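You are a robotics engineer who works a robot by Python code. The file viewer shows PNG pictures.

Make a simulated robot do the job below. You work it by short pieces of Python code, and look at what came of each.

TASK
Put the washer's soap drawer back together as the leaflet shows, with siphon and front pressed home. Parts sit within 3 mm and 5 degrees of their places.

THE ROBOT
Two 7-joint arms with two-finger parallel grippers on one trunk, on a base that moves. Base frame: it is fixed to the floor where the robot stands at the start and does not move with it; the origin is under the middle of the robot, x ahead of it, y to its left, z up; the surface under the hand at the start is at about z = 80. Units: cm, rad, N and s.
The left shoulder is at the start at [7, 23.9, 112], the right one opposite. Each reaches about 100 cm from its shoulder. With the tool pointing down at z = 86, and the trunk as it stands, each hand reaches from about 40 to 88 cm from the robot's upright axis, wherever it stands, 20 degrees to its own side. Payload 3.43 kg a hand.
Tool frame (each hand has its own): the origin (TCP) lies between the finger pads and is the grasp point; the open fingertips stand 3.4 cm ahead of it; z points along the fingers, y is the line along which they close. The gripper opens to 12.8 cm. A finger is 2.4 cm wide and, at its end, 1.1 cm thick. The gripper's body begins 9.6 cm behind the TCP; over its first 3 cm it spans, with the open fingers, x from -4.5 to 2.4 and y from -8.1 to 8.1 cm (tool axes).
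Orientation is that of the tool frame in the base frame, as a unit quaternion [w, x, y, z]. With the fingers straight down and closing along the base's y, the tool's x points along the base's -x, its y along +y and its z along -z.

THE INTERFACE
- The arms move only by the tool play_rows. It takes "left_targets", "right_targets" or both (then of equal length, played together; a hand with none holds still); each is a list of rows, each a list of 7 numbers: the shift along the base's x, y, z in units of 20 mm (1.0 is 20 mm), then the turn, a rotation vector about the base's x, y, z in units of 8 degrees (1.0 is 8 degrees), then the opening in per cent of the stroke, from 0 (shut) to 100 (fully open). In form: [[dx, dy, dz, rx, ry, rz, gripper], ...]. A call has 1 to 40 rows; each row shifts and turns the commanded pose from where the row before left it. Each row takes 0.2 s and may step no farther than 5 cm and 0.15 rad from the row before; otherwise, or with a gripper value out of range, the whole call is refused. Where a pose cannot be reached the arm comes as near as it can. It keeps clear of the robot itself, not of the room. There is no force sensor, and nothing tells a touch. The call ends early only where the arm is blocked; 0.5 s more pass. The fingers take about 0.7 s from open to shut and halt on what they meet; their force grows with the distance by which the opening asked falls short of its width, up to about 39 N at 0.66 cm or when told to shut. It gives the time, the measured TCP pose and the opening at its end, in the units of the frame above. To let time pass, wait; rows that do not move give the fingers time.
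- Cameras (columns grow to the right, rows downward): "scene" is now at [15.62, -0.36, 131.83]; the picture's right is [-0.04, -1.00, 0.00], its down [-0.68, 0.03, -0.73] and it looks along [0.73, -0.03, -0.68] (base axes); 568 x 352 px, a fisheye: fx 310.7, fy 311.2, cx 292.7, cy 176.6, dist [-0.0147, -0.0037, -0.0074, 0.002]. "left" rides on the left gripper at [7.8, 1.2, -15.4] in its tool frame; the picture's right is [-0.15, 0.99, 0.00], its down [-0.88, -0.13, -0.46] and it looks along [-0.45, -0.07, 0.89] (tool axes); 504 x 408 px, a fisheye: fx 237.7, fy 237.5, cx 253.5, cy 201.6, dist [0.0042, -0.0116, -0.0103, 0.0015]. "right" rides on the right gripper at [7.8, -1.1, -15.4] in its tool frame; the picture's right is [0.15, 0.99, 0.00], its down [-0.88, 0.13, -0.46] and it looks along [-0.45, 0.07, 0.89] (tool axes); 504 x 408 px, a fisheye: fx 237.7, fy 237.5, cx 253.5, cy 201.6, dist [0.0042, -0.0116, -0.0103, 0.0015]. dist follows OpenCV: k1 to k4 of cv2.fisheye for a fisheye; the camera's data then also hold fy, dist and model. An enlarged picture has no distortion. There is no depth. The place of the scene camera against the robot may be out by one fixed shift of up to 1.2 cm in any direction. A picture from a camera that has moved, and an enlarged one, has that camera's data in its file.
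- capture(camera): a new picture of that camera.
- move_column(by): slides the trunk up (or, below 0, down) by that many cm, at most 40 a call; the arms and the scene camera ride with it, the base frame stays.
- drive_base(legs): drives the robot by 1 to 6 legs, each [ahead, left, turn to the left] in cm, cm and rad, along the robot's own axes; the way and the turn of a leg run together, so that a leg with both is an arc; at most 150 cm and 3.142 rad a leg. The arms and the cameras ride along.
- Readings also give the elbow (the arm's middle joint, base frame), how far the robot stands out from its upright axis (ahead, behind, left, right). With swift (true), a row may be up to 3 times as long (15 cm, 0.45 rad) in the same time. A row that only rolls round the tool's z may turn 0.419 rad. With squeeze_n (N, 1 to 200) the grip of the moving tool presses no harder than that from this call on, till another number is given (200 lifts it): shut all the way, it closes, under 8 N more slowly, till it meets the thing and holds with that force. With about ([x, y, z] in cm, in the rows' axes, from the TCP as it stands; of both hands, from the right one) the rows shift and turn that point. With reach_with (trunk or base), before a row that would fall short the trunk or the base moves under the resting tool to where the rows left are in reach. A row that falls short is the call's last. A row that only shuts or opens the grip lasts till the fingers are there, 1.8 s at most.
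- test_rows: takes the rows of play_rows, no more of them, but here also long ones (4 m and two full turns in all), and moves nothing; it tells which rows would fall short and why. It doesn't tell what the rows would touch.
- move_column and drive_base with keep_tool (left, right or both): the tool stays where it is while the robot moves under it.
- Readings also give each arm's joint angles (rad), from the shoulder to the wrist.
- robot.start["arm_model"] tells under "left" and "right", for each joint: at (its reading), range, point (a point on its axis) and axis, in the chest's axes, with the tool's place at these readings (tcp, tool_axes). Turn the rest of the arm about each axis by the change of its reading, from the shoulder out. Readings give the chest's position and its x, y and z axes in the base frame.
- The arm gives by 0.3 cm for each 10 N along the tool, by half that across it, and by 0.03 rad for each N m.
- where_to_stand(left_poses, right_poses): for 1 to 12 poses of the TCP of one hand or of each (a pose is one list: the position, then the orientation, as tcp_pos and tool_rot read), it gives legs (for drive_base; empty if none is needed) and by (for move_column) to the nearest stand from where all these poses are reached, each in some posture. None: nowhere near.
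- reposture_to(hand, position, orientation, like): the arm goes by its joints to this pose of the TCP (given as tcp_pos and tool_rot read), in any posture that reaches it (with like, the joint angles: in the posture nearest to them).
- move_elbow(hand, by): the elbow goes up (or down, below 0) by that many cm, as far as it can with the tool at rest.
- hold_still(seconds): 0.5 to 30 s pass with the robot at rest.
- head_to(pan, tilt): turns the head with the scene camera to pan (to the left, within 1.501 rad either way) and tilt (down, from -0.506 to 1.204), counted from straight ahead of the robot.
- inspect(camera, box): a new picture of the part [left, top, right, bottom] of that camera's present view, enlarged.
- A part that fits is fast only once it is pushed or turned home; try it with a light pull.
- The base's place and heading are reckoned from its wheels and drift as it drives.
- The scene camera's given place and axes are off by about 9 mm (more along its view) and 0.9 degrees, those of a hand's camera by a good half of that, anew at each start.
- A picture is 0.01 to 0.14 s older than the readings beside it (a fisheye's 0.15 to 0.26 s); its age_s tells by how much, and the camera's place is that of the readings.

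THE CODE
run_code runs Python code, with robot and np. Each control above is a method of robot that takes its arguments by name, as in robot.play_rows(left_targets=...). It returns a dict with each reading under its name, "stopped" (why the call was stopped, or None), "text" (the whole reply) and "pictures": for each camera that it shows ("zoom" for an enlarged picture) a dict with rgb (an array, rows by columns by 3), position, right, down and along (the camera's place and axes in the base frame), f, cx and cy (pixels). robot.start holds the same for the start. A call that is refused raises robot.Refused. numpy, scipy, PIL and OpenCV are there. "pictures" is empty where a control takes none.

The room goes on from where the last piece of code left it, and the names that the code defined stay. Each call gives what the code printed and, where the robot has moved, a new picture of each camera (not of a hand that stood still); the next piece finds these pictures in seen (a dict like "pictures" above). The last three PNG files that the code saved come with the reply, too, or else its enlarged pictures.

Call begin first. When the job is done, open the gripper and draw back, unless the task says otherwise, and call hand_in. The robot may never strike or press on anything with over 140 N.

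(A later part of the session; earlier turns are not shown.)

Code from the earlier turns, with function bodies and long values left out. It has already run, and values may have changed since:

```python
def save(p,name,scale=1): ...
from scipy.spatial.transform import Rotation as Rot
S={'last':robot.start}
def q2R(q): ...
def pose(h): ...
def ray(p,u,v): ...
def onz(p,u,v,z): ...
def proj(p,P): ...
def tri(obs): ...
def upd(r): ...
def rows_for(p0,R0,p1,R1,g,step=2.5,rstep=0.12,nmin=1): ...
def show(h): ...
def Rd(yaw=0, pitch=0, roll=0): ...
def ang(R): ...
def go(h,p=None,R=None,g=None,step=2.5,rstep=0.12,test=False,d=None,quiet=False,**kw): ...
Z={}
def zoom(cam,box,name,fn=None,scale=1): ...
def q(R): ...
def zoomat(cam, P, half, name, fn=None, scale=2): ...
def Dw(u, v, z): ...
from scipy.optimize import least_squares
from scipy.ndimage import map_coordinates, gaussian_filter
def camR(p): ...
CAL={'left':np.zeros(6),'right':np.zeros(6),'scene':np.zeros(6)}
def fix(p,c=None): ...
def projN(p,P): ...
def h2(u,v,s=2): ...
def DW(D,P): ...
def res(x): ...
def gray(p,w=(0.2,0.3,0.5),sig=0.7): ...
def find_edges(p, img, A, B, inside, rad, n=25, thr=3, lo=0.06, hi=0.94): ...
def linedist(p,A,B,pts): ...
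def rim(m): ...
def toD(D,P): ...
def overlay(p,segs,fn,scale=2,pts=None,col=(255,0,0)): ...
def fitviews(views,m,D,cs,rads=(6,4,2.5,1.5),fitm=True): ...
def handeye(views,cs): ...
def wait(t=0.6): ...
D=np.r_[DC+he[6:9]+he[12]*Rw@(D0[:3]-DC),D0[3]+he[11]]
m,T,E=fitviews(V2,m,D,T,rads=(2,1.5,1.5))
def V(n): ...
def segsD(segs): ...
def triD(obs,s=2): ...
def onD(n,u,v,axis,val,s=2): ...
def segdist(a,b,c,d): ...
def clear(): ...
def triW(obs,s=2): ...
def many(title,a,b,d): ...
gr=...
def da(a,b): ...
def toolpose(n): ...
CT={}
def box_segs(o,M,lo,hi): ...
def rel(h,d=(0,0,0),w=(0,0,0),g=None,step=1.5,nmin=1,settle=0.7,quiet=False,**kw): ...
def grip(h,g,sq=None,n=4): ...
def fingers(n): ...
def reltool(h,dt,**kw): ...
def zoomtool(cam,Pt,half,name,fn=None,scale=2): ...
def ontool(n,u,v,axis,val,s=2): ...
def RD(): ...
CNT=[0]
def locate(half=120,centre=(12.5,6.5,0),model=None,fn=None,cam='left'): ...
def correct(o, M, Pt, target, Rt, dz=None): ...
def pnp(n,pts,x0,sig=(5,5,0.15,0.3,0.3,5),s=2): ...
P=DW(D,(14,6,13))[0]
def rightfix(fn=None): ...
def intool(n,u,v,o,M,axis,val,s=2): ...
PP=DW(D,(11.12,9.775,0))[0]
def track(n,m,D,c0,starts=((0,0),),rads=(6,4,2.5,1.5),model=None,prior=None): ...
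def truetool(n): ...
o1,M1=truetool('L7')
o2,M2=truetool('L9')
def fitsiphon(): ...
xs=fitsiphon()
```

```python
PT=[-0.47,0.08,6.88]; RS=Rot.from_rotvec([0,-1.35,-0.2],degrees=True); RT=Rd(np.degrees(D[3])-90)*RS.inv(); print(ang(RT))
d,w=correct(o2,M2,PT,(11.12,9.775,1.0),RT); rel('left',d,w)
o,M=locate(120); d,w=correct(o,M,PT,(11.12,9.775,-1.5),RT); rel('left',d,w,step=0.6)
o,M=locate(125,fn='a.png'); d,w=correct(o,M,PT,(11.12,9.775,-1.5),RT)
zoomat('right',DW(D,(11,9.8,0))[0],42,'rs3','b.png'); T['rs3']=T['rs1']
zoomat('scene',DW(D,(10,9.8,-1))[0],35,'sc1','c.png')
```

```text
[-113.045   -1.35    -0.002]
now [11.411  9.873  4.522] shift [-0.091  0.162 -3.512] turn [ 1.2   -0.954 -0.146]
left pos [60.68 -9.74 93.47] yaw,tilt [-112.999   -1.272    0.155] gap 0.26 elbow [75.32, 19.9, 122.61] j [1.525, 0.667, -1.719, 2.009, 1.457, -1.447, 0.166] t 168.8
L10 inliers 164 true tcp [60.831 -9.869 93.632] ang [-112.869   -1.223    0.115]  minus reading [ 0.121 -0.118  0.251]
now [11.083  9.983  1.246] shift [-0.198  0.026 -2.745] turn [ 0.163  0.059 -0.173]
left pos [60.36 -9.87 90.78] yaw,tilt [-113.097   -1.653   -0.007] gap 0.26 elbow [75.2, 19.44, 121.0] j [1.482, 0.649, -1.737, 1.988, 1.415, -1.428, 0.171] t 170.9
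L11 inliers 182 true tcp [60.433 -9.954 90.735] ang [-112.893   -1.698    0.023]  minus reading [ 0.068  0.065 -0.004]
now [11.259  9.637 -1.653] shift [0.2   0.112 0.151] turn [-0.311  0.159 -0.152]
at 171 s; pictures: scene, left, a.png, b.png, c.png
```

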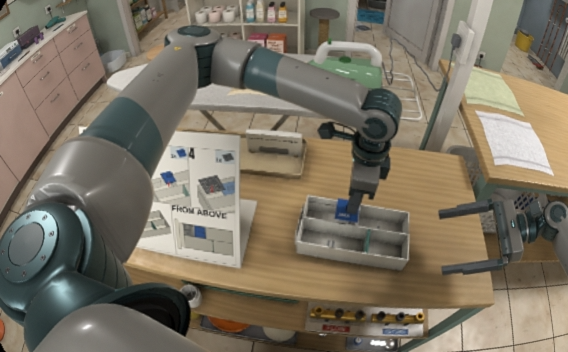

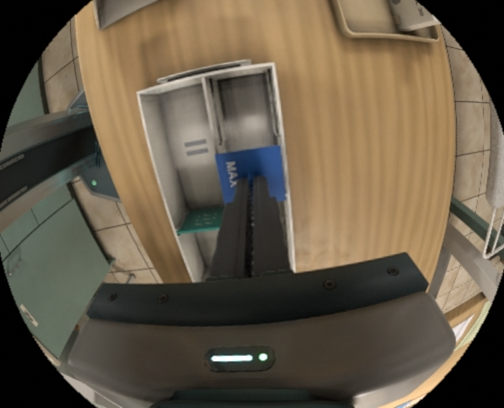

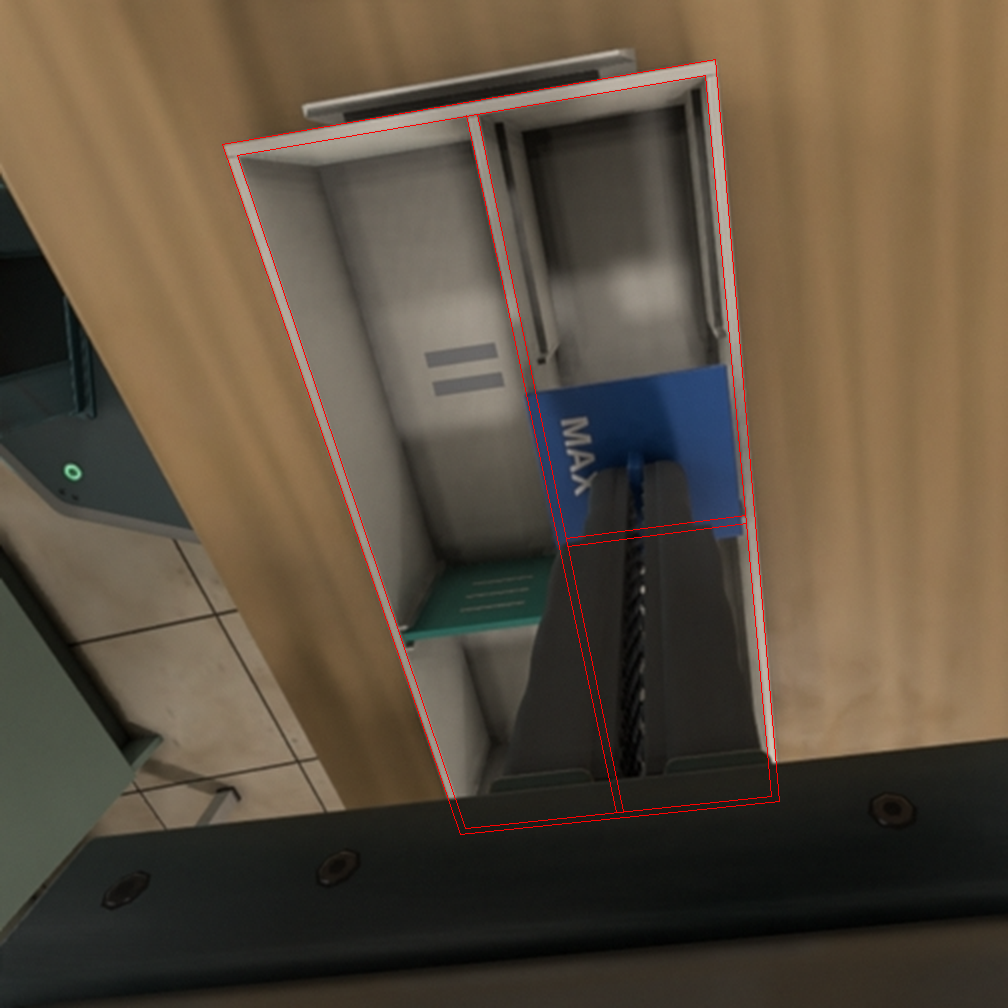

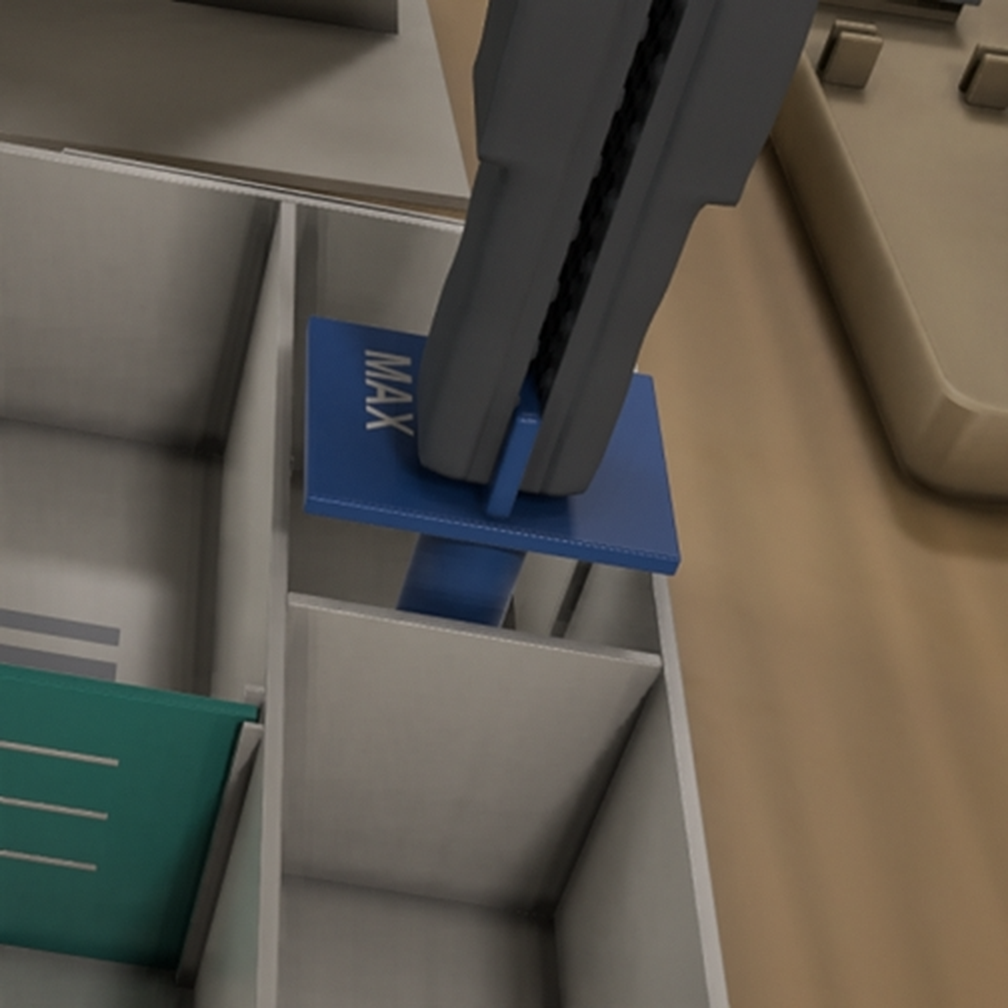

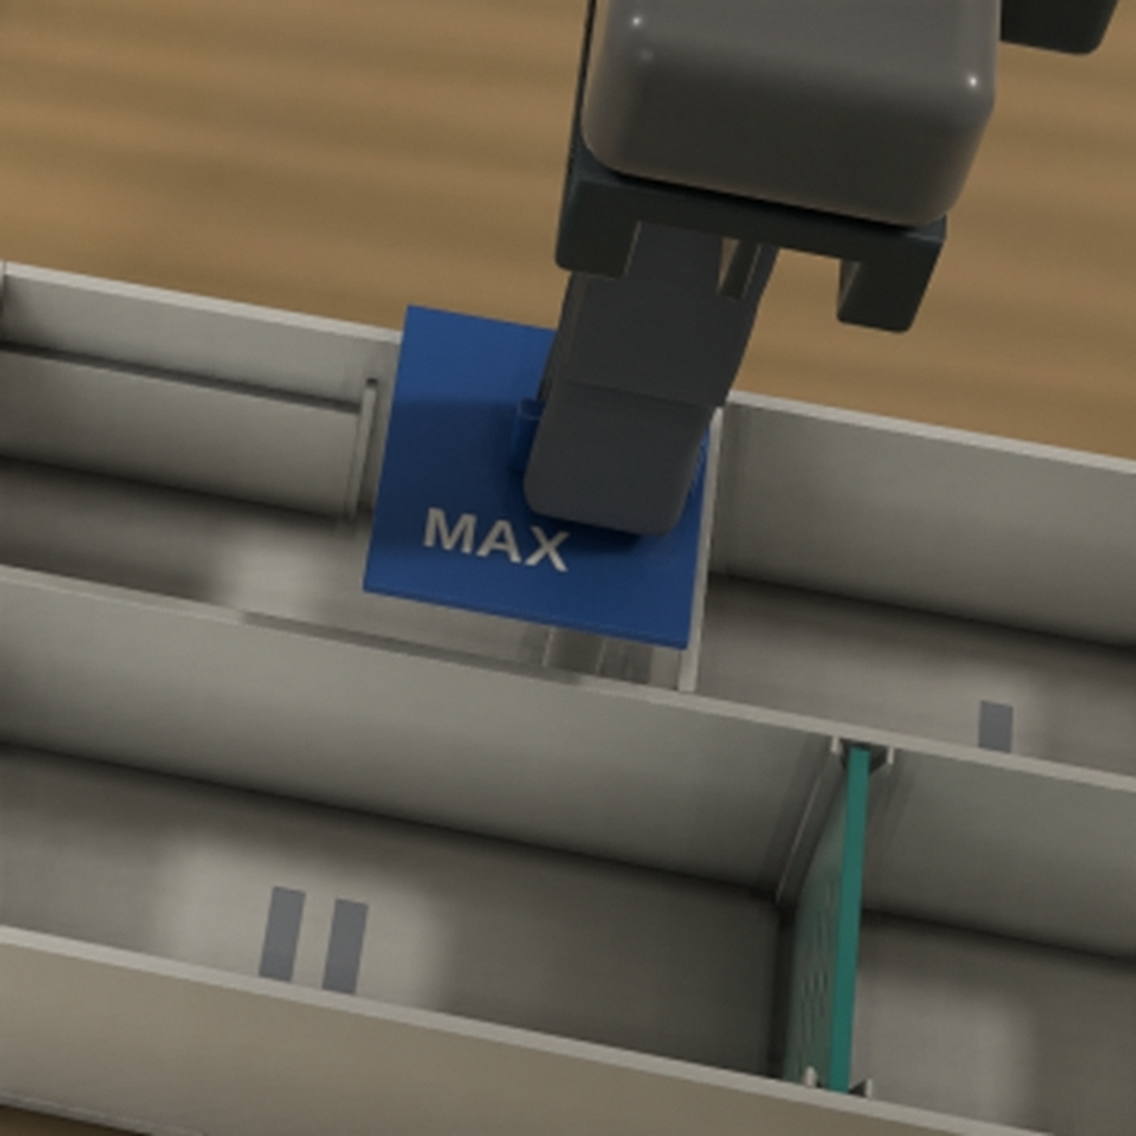

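```python
def servo(target,n=3,tol=0.04,half=125,gain=0.8,centre=(12.5,6.5,0),model=None):
    for k in range(n+1):
        o,M=locate(half,centre=centre,model=model); P=o+M@np.array(PT); e=DW(D,target)[0]-P
        w=(RT*Rot.from_matrix(M).inv()).as_rotvec(degrees=True)
        print('  at',toD(D,P),'err',e,'turn',w)
        if k==n or (np.linalg.norm(e[:2])<tol and abs(e[2])<0.15 and np.linalg.norm(w)<0.5): break
        w=w*0.7 if np.linalg.norm(w)>0.35 else w*0
        d=e*gain-np.cross(np.radians(w),M@np.array(PT))
        rel('left',d,w,quiet=True,step=0.6)
    return o,M
o,M=servo((11.12,9.775,-1.7),n=4)
zoomat('right',DW(D,(11,9.8,0))[0],42,'rs3'); T['rs3']=rightfix()
def sipsegs(o,M):
    Mo=M@RS.as_matrix(); oo=o+M@np.array([1.015,0.075,3.61])
    return box_segs(oo,Mo,(-2.58,-2.82,0),(2.58,2.82,0.25))+box_segs(oo,Mo,(-1.41,-0.84,0.25),(-1.41,0.84,3.3))
overlay(V('rs3'),sipsegs(o,M)+segsD(rim(m)),'a.png')
```

```text
L12 inliers 183 true tcp [60.433 -9.954 90.735] ang [-112.896   -1.699    0.023]  minus reading [ 0.068  0.065 -0.004]
  at [11.258  9.637 -1.654] err [ 0.181  0.074 -0.046] turn [-0.311  0.16  -0.148]
L13 inliers 172 true tcp [60.534 -9.798 90.654] ang [-113.415   -1.278    0.136]  minus reading [-0.004 -0.08   0.024]
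  at [11.126  9.68  -1.733] err [ 0.09  -0.031  0.033] turn [0.121 0.099 0.373]
L14 inliers 185 true tcp [60.641 -9.784 90.638] ang [-112.877   -1.261   -0.047]  minus reading [ 0.037 -0.016 -0.049]
  at [11.074  9.755 -1.748] err [ 0.    -0.051  0.048] turn [ 0.064 -0.076 -0.17 ]
L15 inliers 175 true tcp [60.603 -9.808 90.767] ang [-112.886   -1.222   -0.021]  minus reading [ 0.149 -0.063 -0.045]
  at [11.115  9.732 -1.619] err [ 0.038 -0.021 -0.081] turn [ 0.11  -0.067 -0.159]
L16 inliers 170 true tcp [60.652 -9.817 90.716] ang [-112.881   -1.224   -0.022]  minus reading [ 0.149 -0.053 -0.046]
  at [11.104  9.781 -1.67 ] err [-0.012 -0.013 -0.03 ] turn [ 0.108 -0.067 -0.165]
R17 209 [ 0.381 -0.167  0.481] [-0.007 -0.431 -0.746]
at 176 s; pictures: scene, a.png
```

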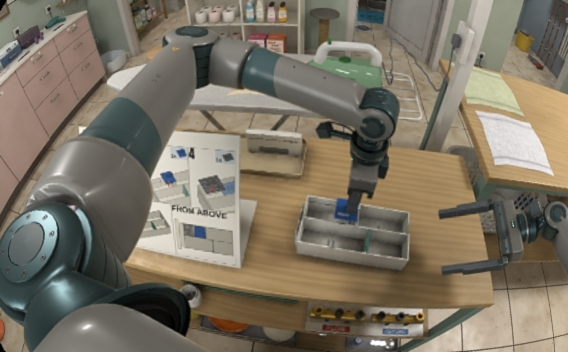

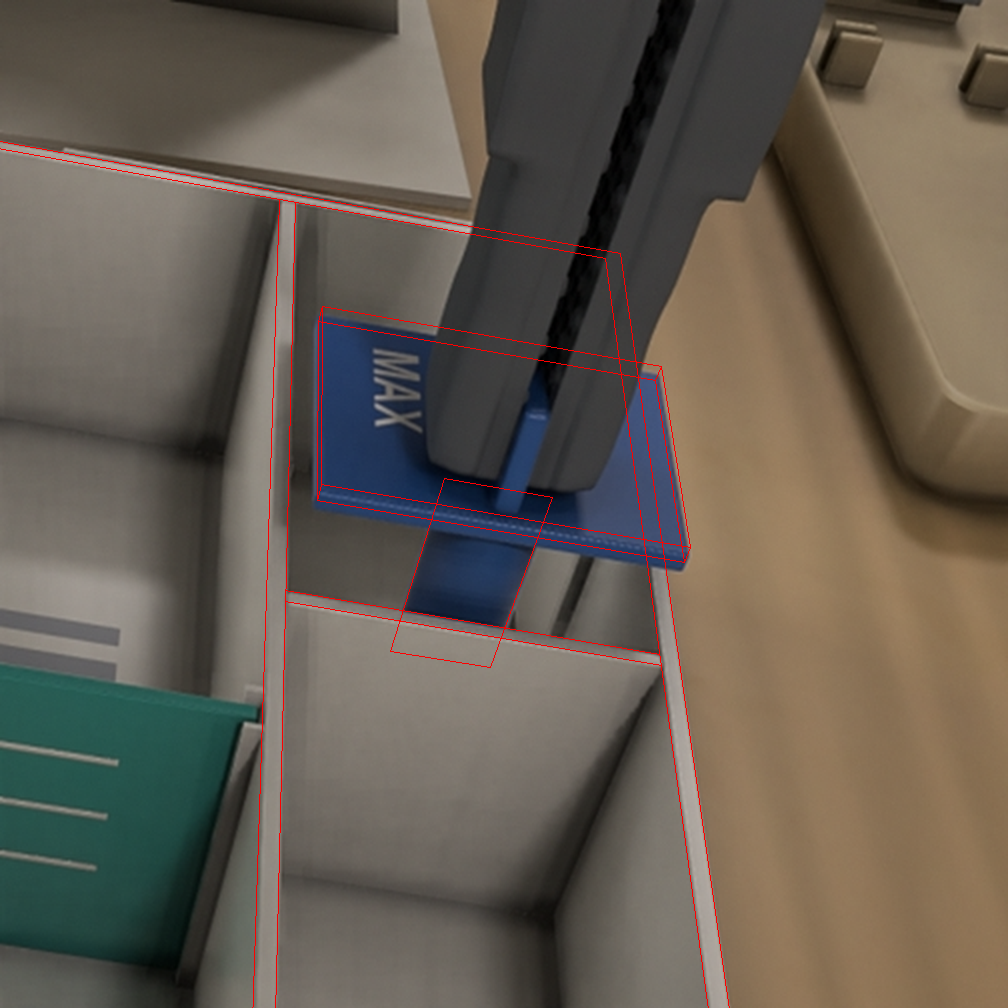

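```python
def status(fn='a.png',half=130):
    o,M=locate(half); print('   PT at',toD(D,o+M@np.array(PT)))
    zoomat('right',DW(D,(11,9.8,0))[0],42,'rs3'); T['rs3']=rightfix()
    overlay(V('rs3'),sipsegs(o,M)[:12],fn); return o,M
rel('left',[0,0,-1.2],step=0.15)
o,M=status()
```

```text
left pos [ 60.61 -10.01  89.63] yaw,tilt [-113.001   -1.239   -0.004] gap 0.26 elbow [75.0, 19.36, 119.9] j [1.459, 0.653, -1.742, 1.979, 1.391, -1.41, 0.164] t 178.7
L18 inliers 188 true tcp [60.621 -9.843 89.439] ang [-112.854   -1.321    0.055]  minus reading [ 0.013 -0.071  0.083]
   PT at [11.128  9.771 -2.948]
R19 177 [ 0.399 -0.194  0.495] [-0.005 -0.442 -0.765]
at 179 s; pictures: scene, left, a.png
```

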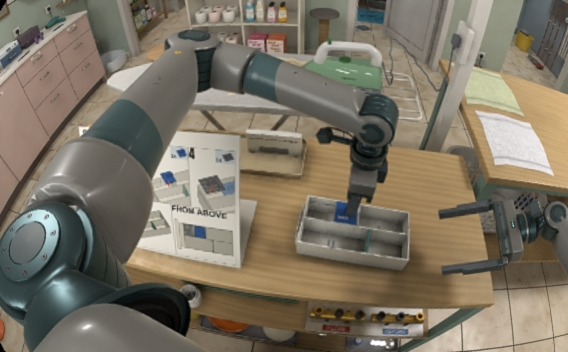

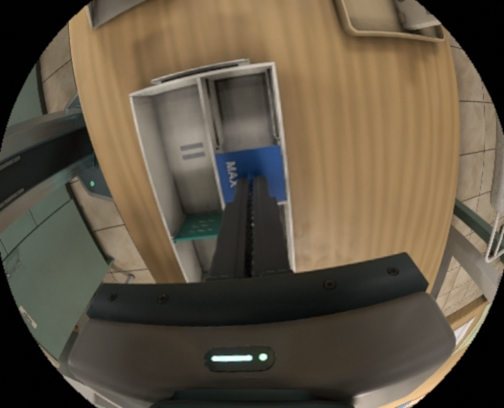

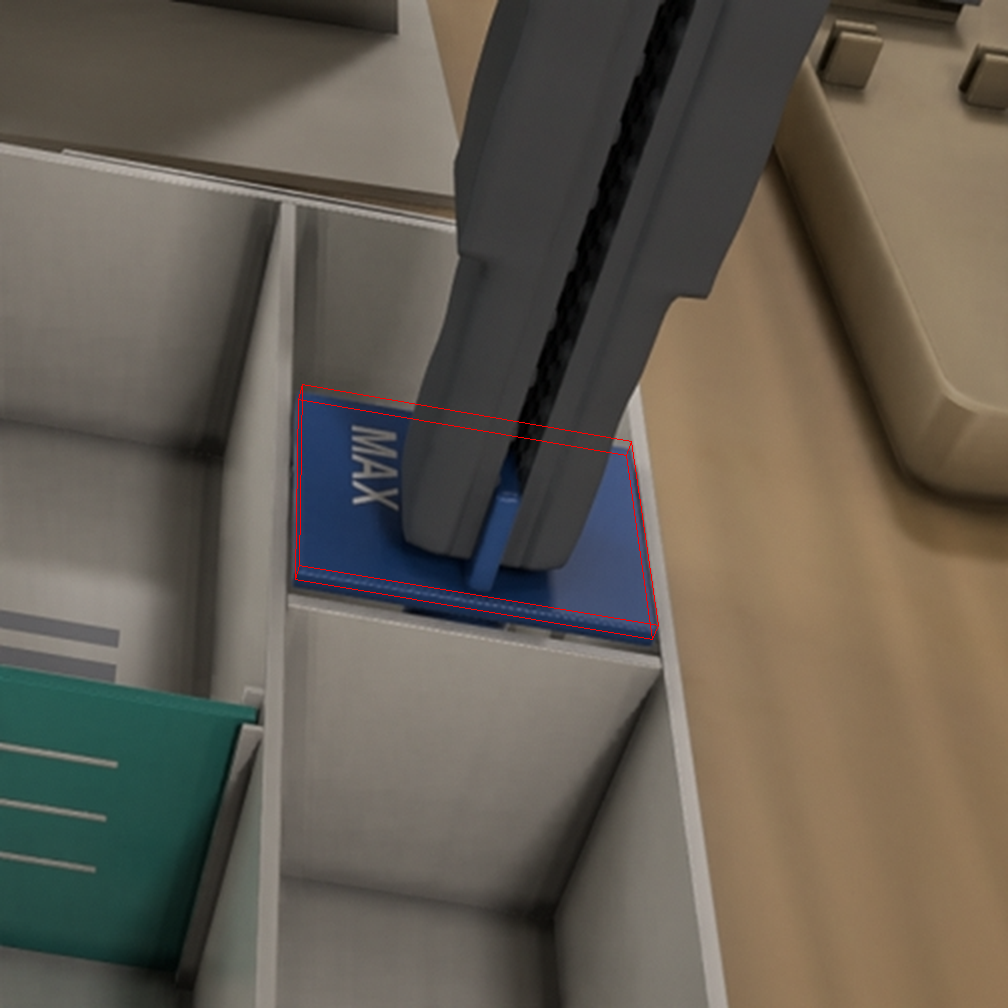

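```python
rel('left',[0,0,-1.2],step=0.15)
o,M=status()
zoomtool('left',[0.8,0,3.5],48,'s9','b.png')
```

```text
left pos [60.61 -9.76 88.34] yaw,tilt [-113.161   -1.302   -0.101] gap 0.26 elbow [75.03, 19.74, 119.47] j [1.442, 0.654, -1.749, 1.972, 1.372, -1.396, 0.159] t 181.3
L20 inliers 193 true tcp [60.689 -9.785 88.353] ang [-112.911   -1.279    0.121]  minus reading [-0.033 -0.075 -0.007]
   PT at [11.054  9.819 -4.033]
R21 205 [ 0.418 -0.183  0.485] [ 0.    -0.439 -0.751]
at 181 s; pictures: scene, left, a.png, b.png
```

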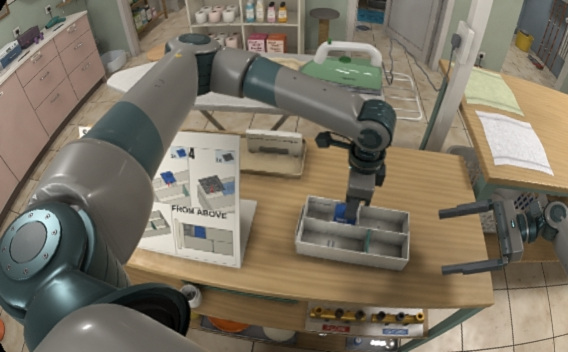

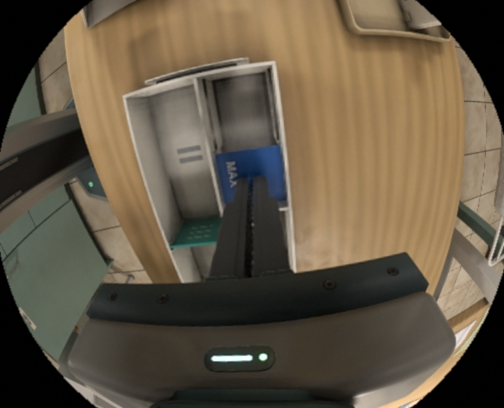

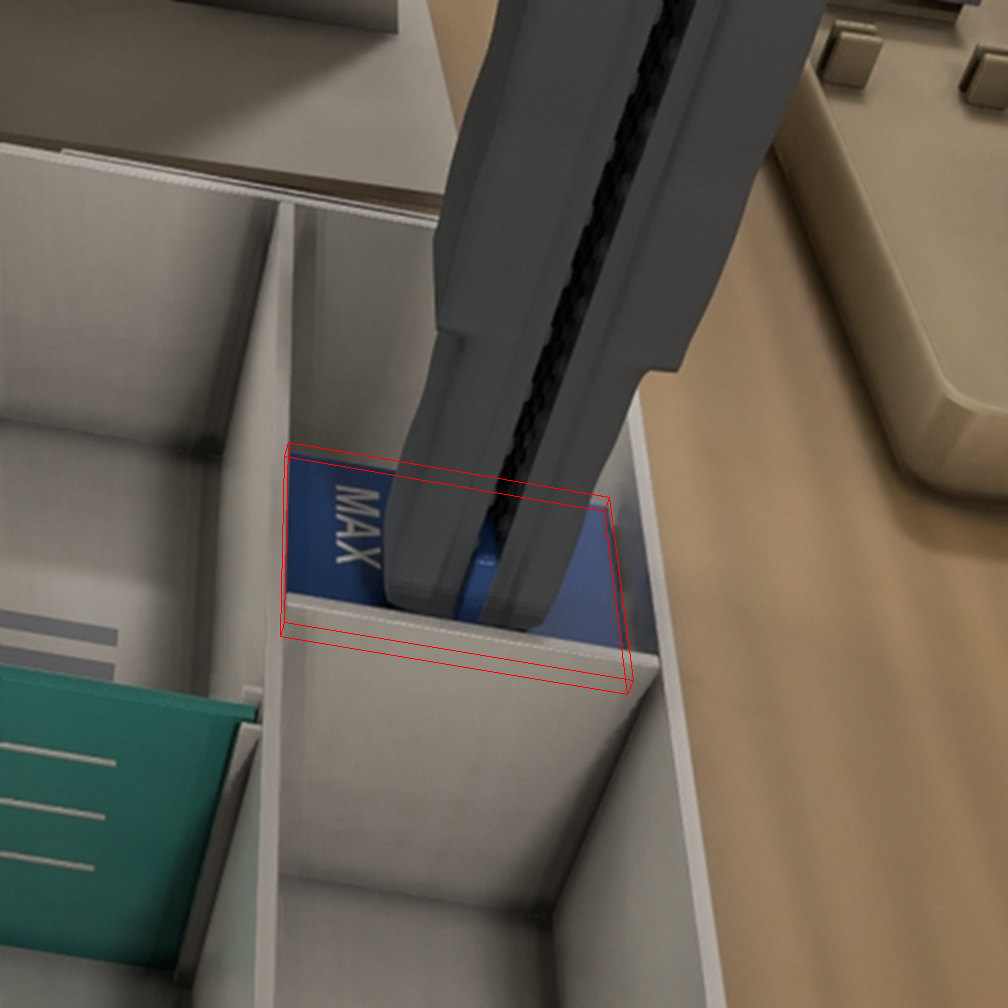

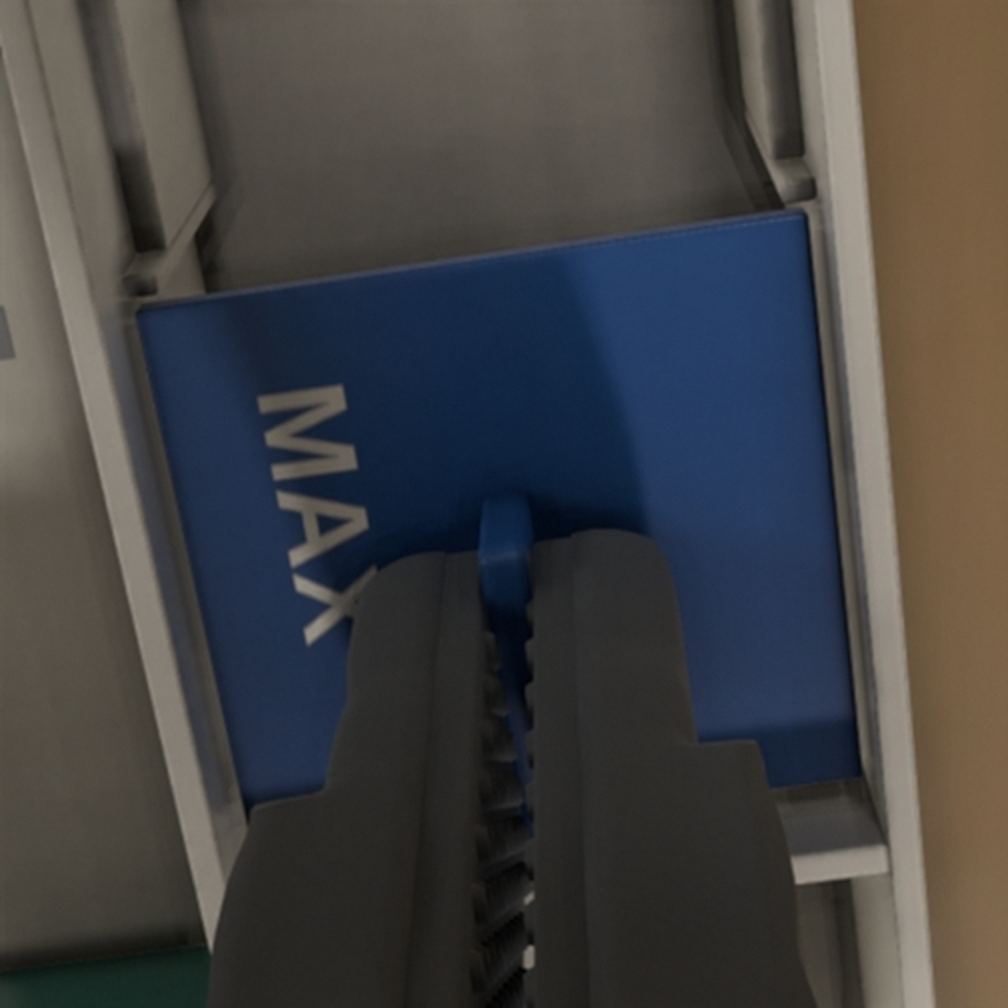

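```python
cmd=0
for k in range(5):
    rel('left',[0,0,-0.3],step=0.15,quiet=True); cmd+=0.3
    o,M=locate(130); print('   cmd %.1f PT at'%cmd,toD(D,o+M@np.array(PT)),'read z',pose('left')[0][2],'gap',S['last']['left_finger_gap'])
zoomat('right',DW(D,(11,9.8,0))[0],42,'rs3'); T['rs3']=rightfix(); overlay(V('rs3'),sipsegs(o,M)[:12],'a.png')
zoomtool('left',[0.8,0,3.5],48,'s10','b.png')
```

```text
L22 inliers 202 true tcp [60.665 -9.781 87.999] ang [-112.916   -1.302    0.067]  minus reading [ 0.009 -0.025 -0.06 ]
   cmd 0.3 PT at [11.056  9.789 -4.388] read z 88.18 gap 0.26
L23 inliers 186 true tcp [60.676 -9.84  87.578] ang [-112.908   -1.418   -0.048]  minus reading [-0.009  0.015 -0.031]
   cmd 0.6 PT at [11.093  9.809 -4.81 ] read z 87.58 gap 0.26
L24 inliers 197 true tcp [60.662 -9.864 87.579] ang [-112.908   -1.686   -0.005]  minus reading [ 0.087  0.078 -0.012]
   cmd 0.9 PT at [11.088  9.809 -4.81 ] read z 87.56 gap 0.26
L25 inliers 197 true tcp [60.66  -9.861 87.579] ang [-112.908   -1.665    0.05 ]  minus reading [ 0.085  0.081 -0.014]
   cmd 1.2 PT at [11.088  9.814 -4.81 ] read z 87.56 gap 0.27
L26 inliers 196 true tcp [60.659 -9.86  87.577] ang [-112.908   -1.657    0.089]  minus reading [ 0.085  0.088 -0.015]
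   cmd 1.5 PT at [11.089  9.817 -4.811] read z 87.55 gap 0.27
R27 210 [ 0.407 -0.24   0.487] [-0.015 -0.489 -0.83 ]
at 188 s; pictures: scene, left, a.png, b.png
```

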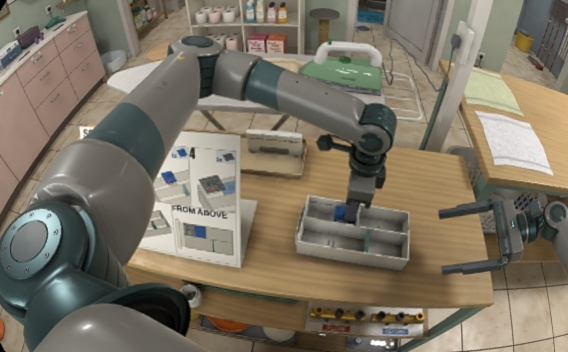

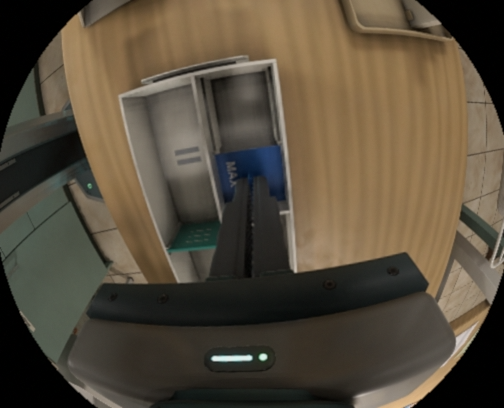

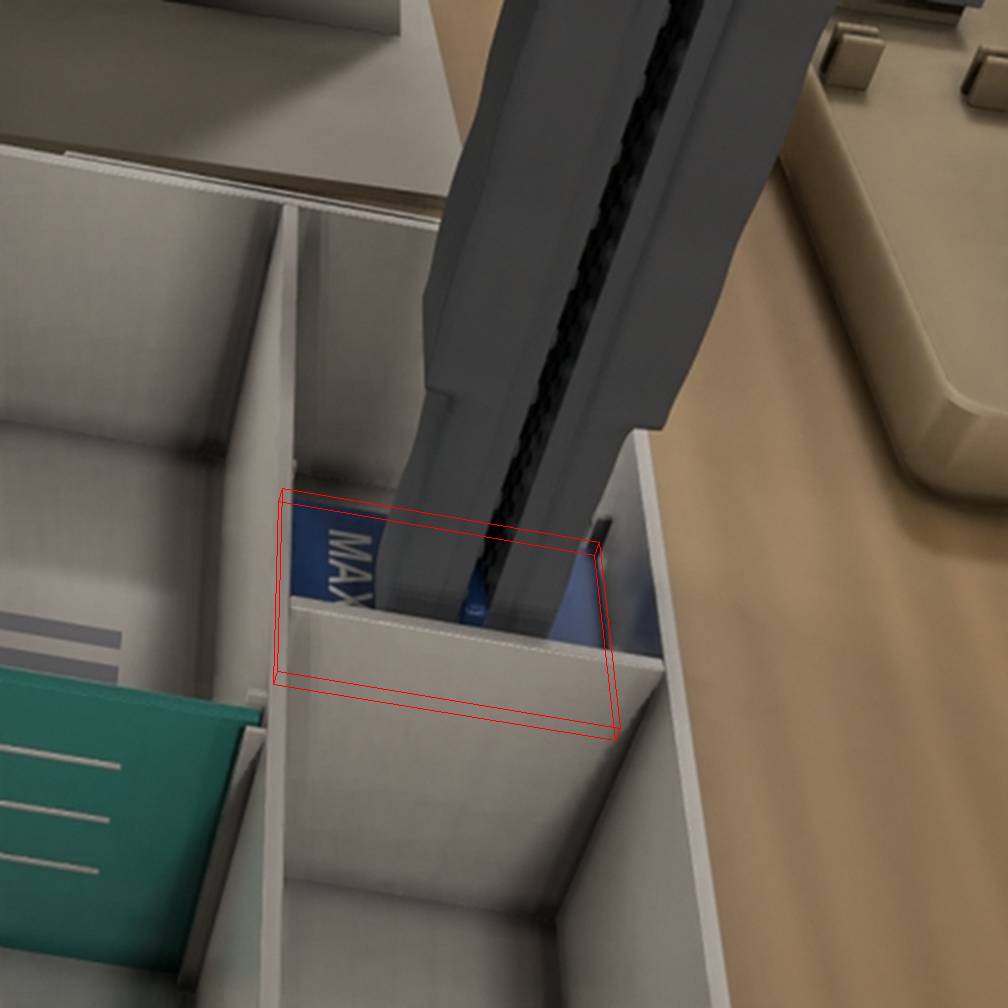

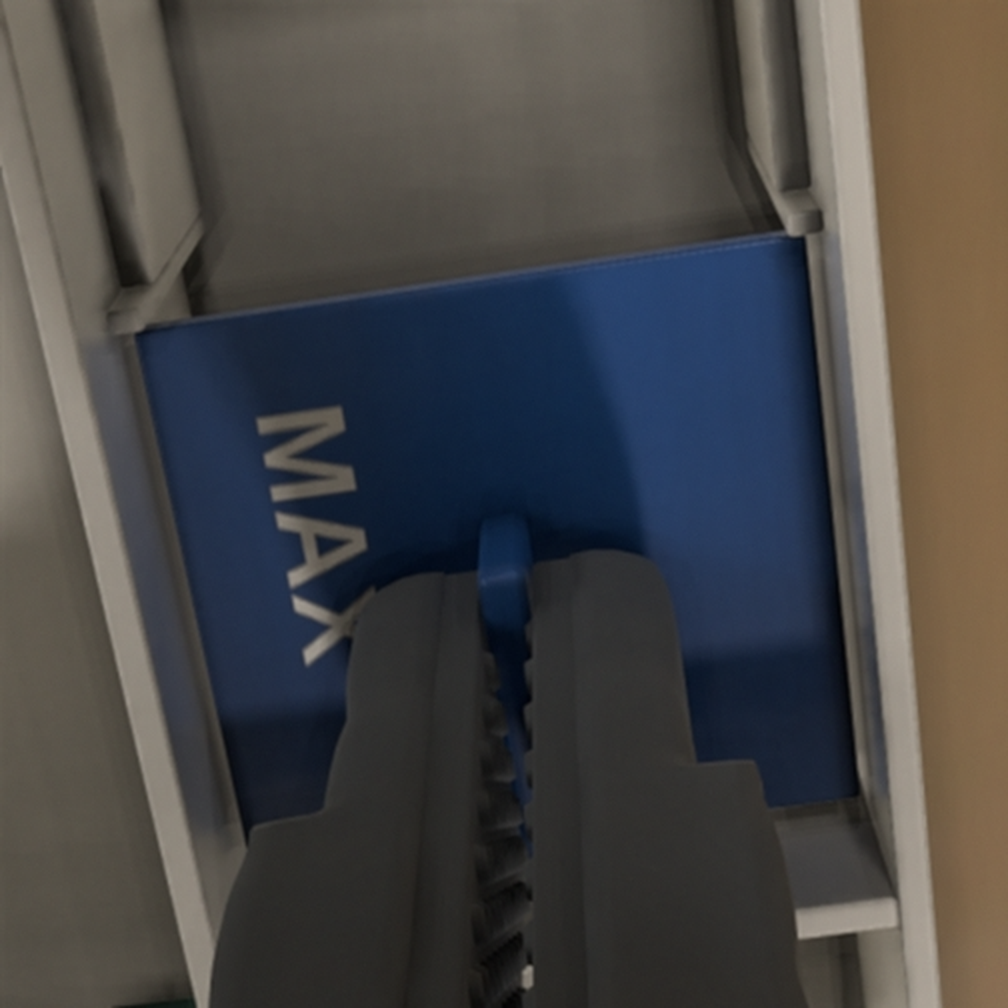

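```python
for k,dz in enumerate([0.45,0.35,0.2,0.2]):
    rel('left',[0,0,dz],step=0.15,quiet=True); cmd-=dz
    o,M=locate(130); print('   cmd %.2f PT at'%cmd,toD(D,o+M@np.array(PT)),'read z',pose('left')[0][2])
    zoomat('right',DW(D,(14,6,0))[0],85,'pull%d'%k); rightfix()
overlay(fix(Z['pull3'],T['rs1']),segsD(rim(m)),'a.png')
```

```text
L28 inliers 194 true tcp [60.66  -9.86  87.577] ang [-112.907   -1.644    0.048]  minus reading [ 0.089  0.087 -0.019]
   cmd 1.05 PT at [11.09   9.813 -4.811] read z 87.56
R29 208 [ 0.403 -0.242  0.485] [-0.011 -0.491 -0.831]
L30 inliers 191 true tcp [60.664 -9.856 87.584] ang [-112.895   -1.566    0.058]  minus reading [-0.011  0.004 -0.042]
   cmd 0.70 PT at [11.094  9.817 -4.804] read z 87.56
R31 219 [ 0.391 -0.145  0.427] [-0.01  -0.527 -0.877]
L32 inliers 154 true tcp [60.662 -9.842 87.638] ang [-112.861   -1.28     0.208]  minus reading [ 0.155  0.02  -0.156]
   cmd 0.50 PT at [11.116  9.827 -4.748] read z 87.7
R33 191 [ 0.341 -0.043  0.53 ] [ 0.03  -0.496 -0.812]
L34 inliers 151 true tcp [60.669 -9.854 87.643] ang [-112.876   -1.398    0.113]  minus reading [ 0.139 -0.085 -0.166]
   cmd 0.30 PT at [11.111  9.827 -4.744] read z 87.95
R35 188 [0.337 0.057 0.605] [ 0.025 -0.509 -0.781]
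at 194 s; pictures: scene, a.png
```

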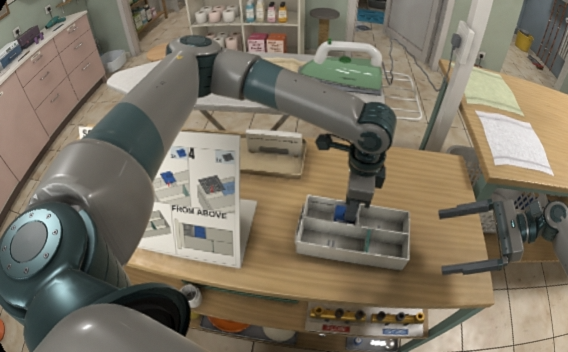

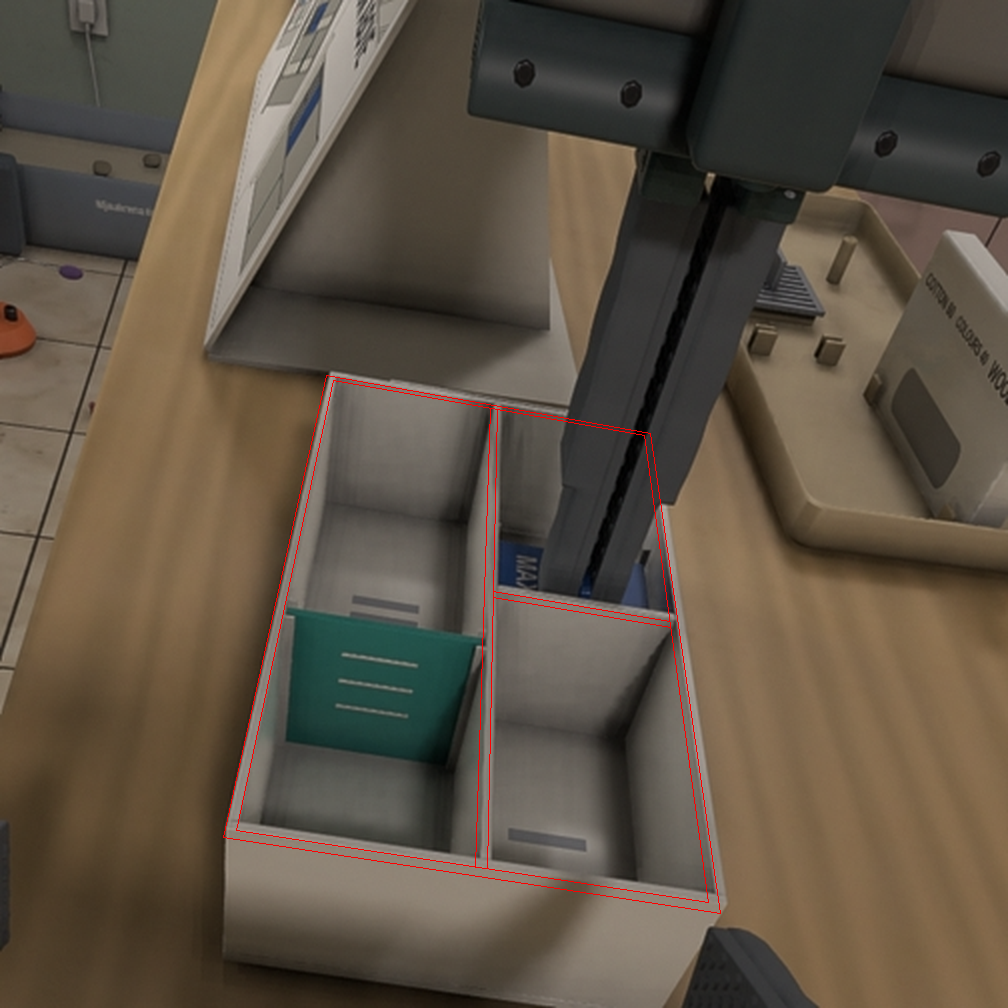

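```python
rel('left',[0,0,-0.9],step=0.15)
rel('left',[0,0,0.45],step=0.15)
grip('left',12)
rel('left',[0,0,4],step=0.8,settle=0,quiet=True); rel('left',[0,0,9],step=2,g=100)
o,M=locate(110,fn='a.png'); rightfix()
zoomat('left',DW(D,(9.7,9.8,-1.5))[0],42,'s11','b.png'); T['s11']=T[S['n']]
```

```text
left pos [60.72 -9.75 87.62] yaw,tilt [-112.999   -1.685    0.153] gap 0.27 elbow [75.2, 19.28, 118.94] j [1.426, 0.648, -1.749, 1.958, 1.358, -1.396, 0.155] t 196.0
left pos [60.71 -9.79 87.62] yaw,tilt [-112.999   -1.685    0.153] gap 0.26 elbow [75.2, 19.28, 118.94] j [1.426, 0.648, -1.749, 1.96, 1.358, -1.398, 0.157] t 197.5
left pos [60.59 -9.98 87.49] yaw,tilt [-113.001   -1.652   -0.006] gap 1.56 elbow [74.64, 19.09, 119.11] j [1.424, 0.646, -1.749, 1.96, 1.358, -1.398, 0.159] t 199.4
left pos [ 60.68  -9.89 100.54] yaw,tilt [-113.097   -1.399   -0.038] gap 12.78 elbow [75.3, 20.19, 125.63] j [1.602, 0.672, -1.618, 2.025, 1.58, -1.557, 0.164] t 203.2
L36 inliers 389 true tcp [ 60.661  -9.87  100.445] ang [-112.879   -1.411    0.022]  minus reading [ 0.009 -0.081  0.027]
R37 250 [ 0.349 -0.178  0.441] [-0.008 -0.549 -0.902]
at 203 s; pictures: scene, left, a.png, b.png
```

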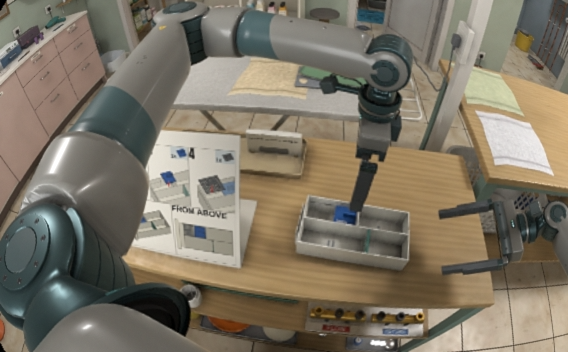

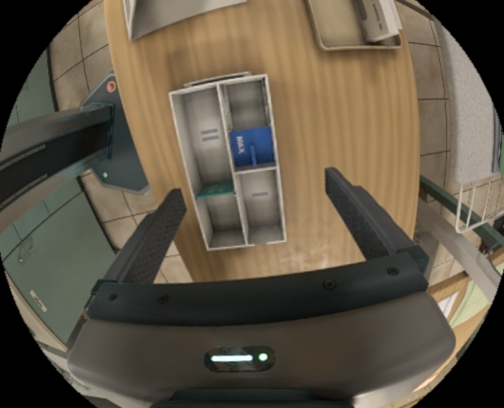

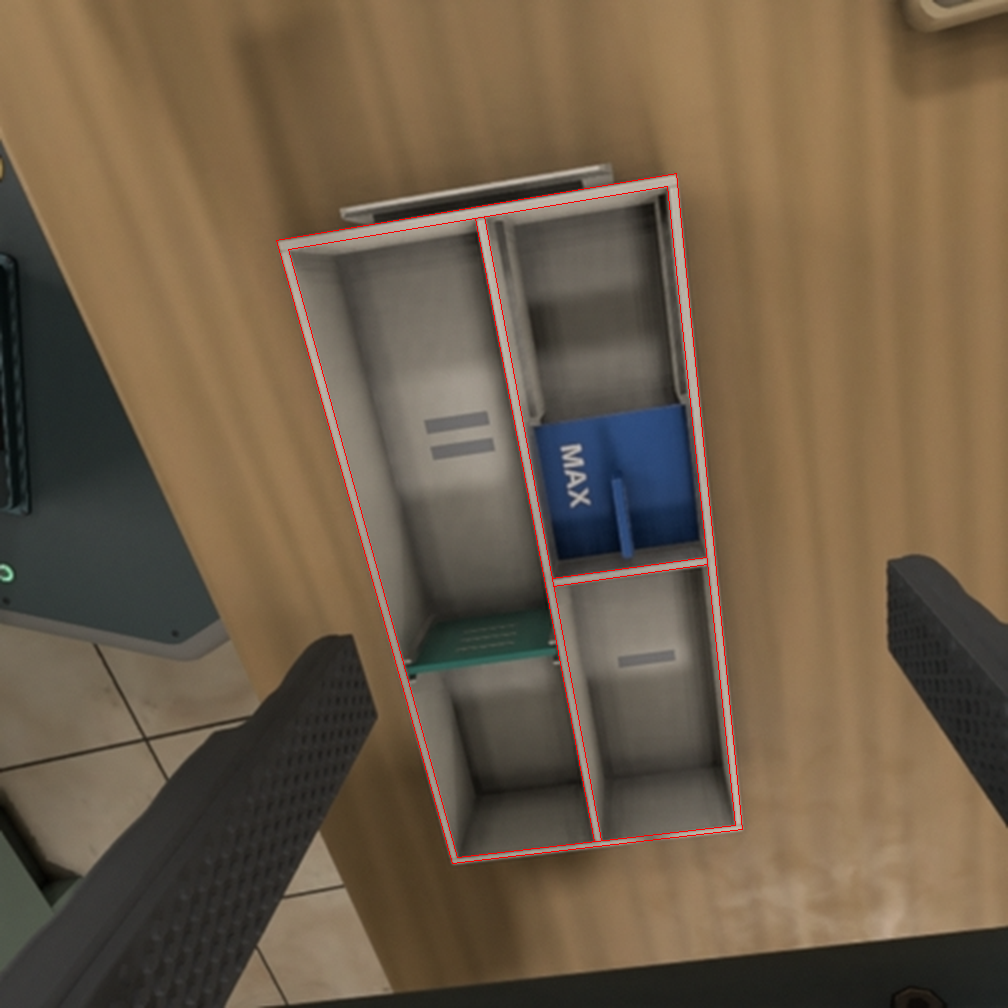

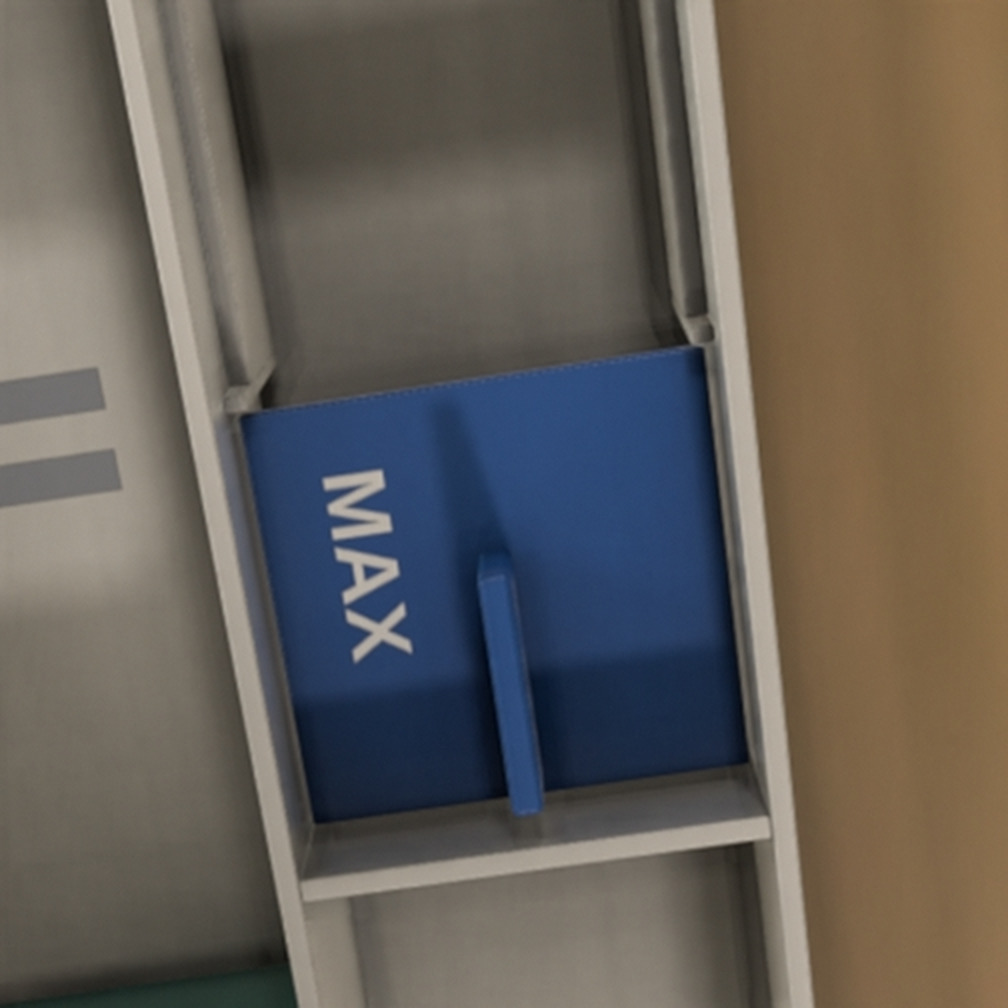

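```python
go('left',[78,-5,106],Rd(-110),g=16,quiet=True)
GT=(gr['tL']+gr['tR'])/2; GRC=np.mean([gr[k] for k in ('NL','NR','FL','FR')],0); print(GT,GRC)
go('left',[GT[0],GT[1],100],Rd(-108.4),quiet=True); clear()
go('left',[GT[0]-0.3,GT[1]-0.9,91.5],Rd(-108.4),g=16); wait(0.8); clear()
zoomat('left',GRC,45,'q1','a.png')
```

```text
[89.367 22.174 83.42 ] [89.32  22.226 81.69 ]
leaflet clearance: forearm axis 18.1, hand axis 15.6, camera 19.4
left pos [89.   21.25 91.3 ] yaw,tilt [-108.392   -0.253    0.041] gap 2.07 elbow [70.52, 49.34, 121.03] j [1.342, 1.368, -1.532, 1.676, 1.499, -1.391, -0.789] t 210.8
leaflet clearance: forearm axis 12.4, hand axis 15.8, camera 16.9
at 212 s; pictures: scene, left, a.png
```

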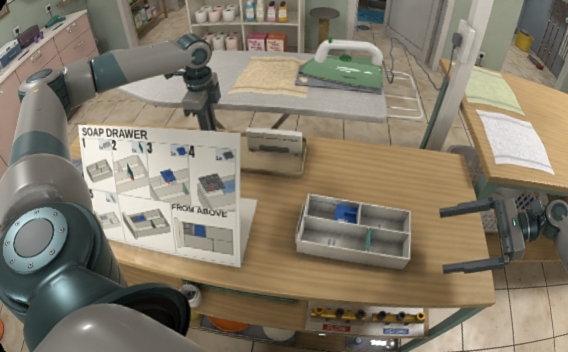

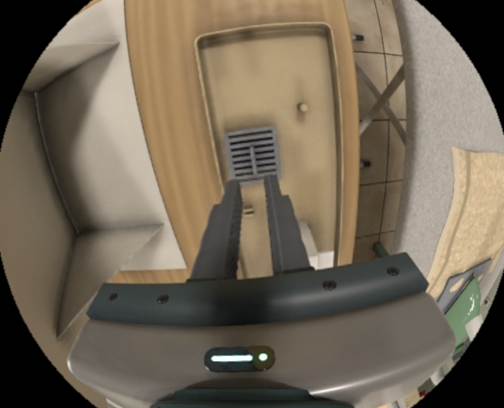

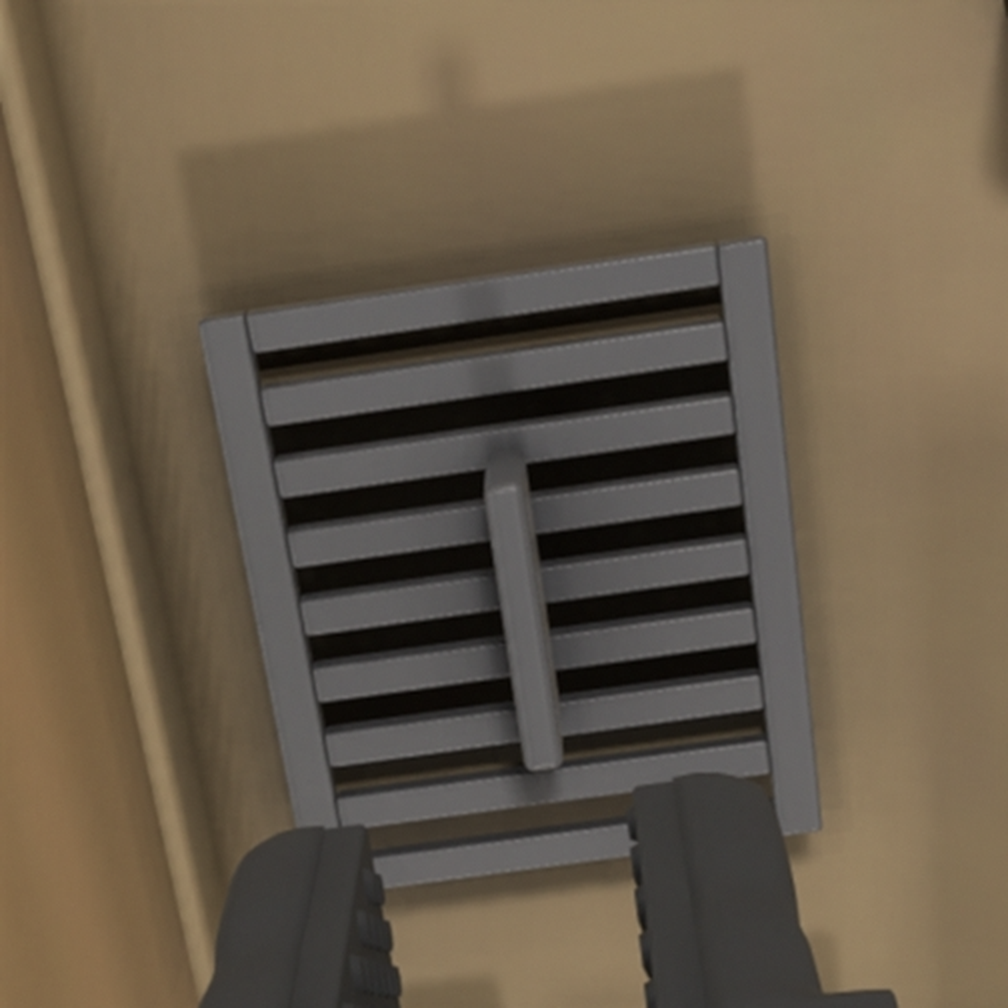

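```python
x=pnp('q1',[((3.15,-2.82,0),(200,324)),((3.15,2.82,0),(766,239)),((-3.15,2.82,0),(821,831)),((1.47,0,-1.75),(502,488)),((-1.47,0,-1.75),(542,770))],[1.0,0,9.65,0,0,0])
r=upd(robot.move_elbow(hand='left',by=7)); wait(0.8); show('left'); clear()
zoomat('left',GRC,45,'q2','a.png')
```

```text
pnp [ 1.227  0.285  9.554 -0.358 -0.482  0.   ] res [ 2.368 -3.191 -3.522 -0.951 -1.378 -1.167  0.111  0.373  2.378  4.857]
left pos [88.94 21.15 91.31] yaw,tilt [-108.392   -0.186    0.134] gap 2.07 elbow [71.36, 47.01, 128.57] j [2.101, 1.279, -2.487, 1.677, 1.677, -1.154, -0.794] t 214.6
leaflet clearance: forearm axis 15.4, hand axis 15.8, camera 16.9
at 215 s; pictures: scene, a.png
```

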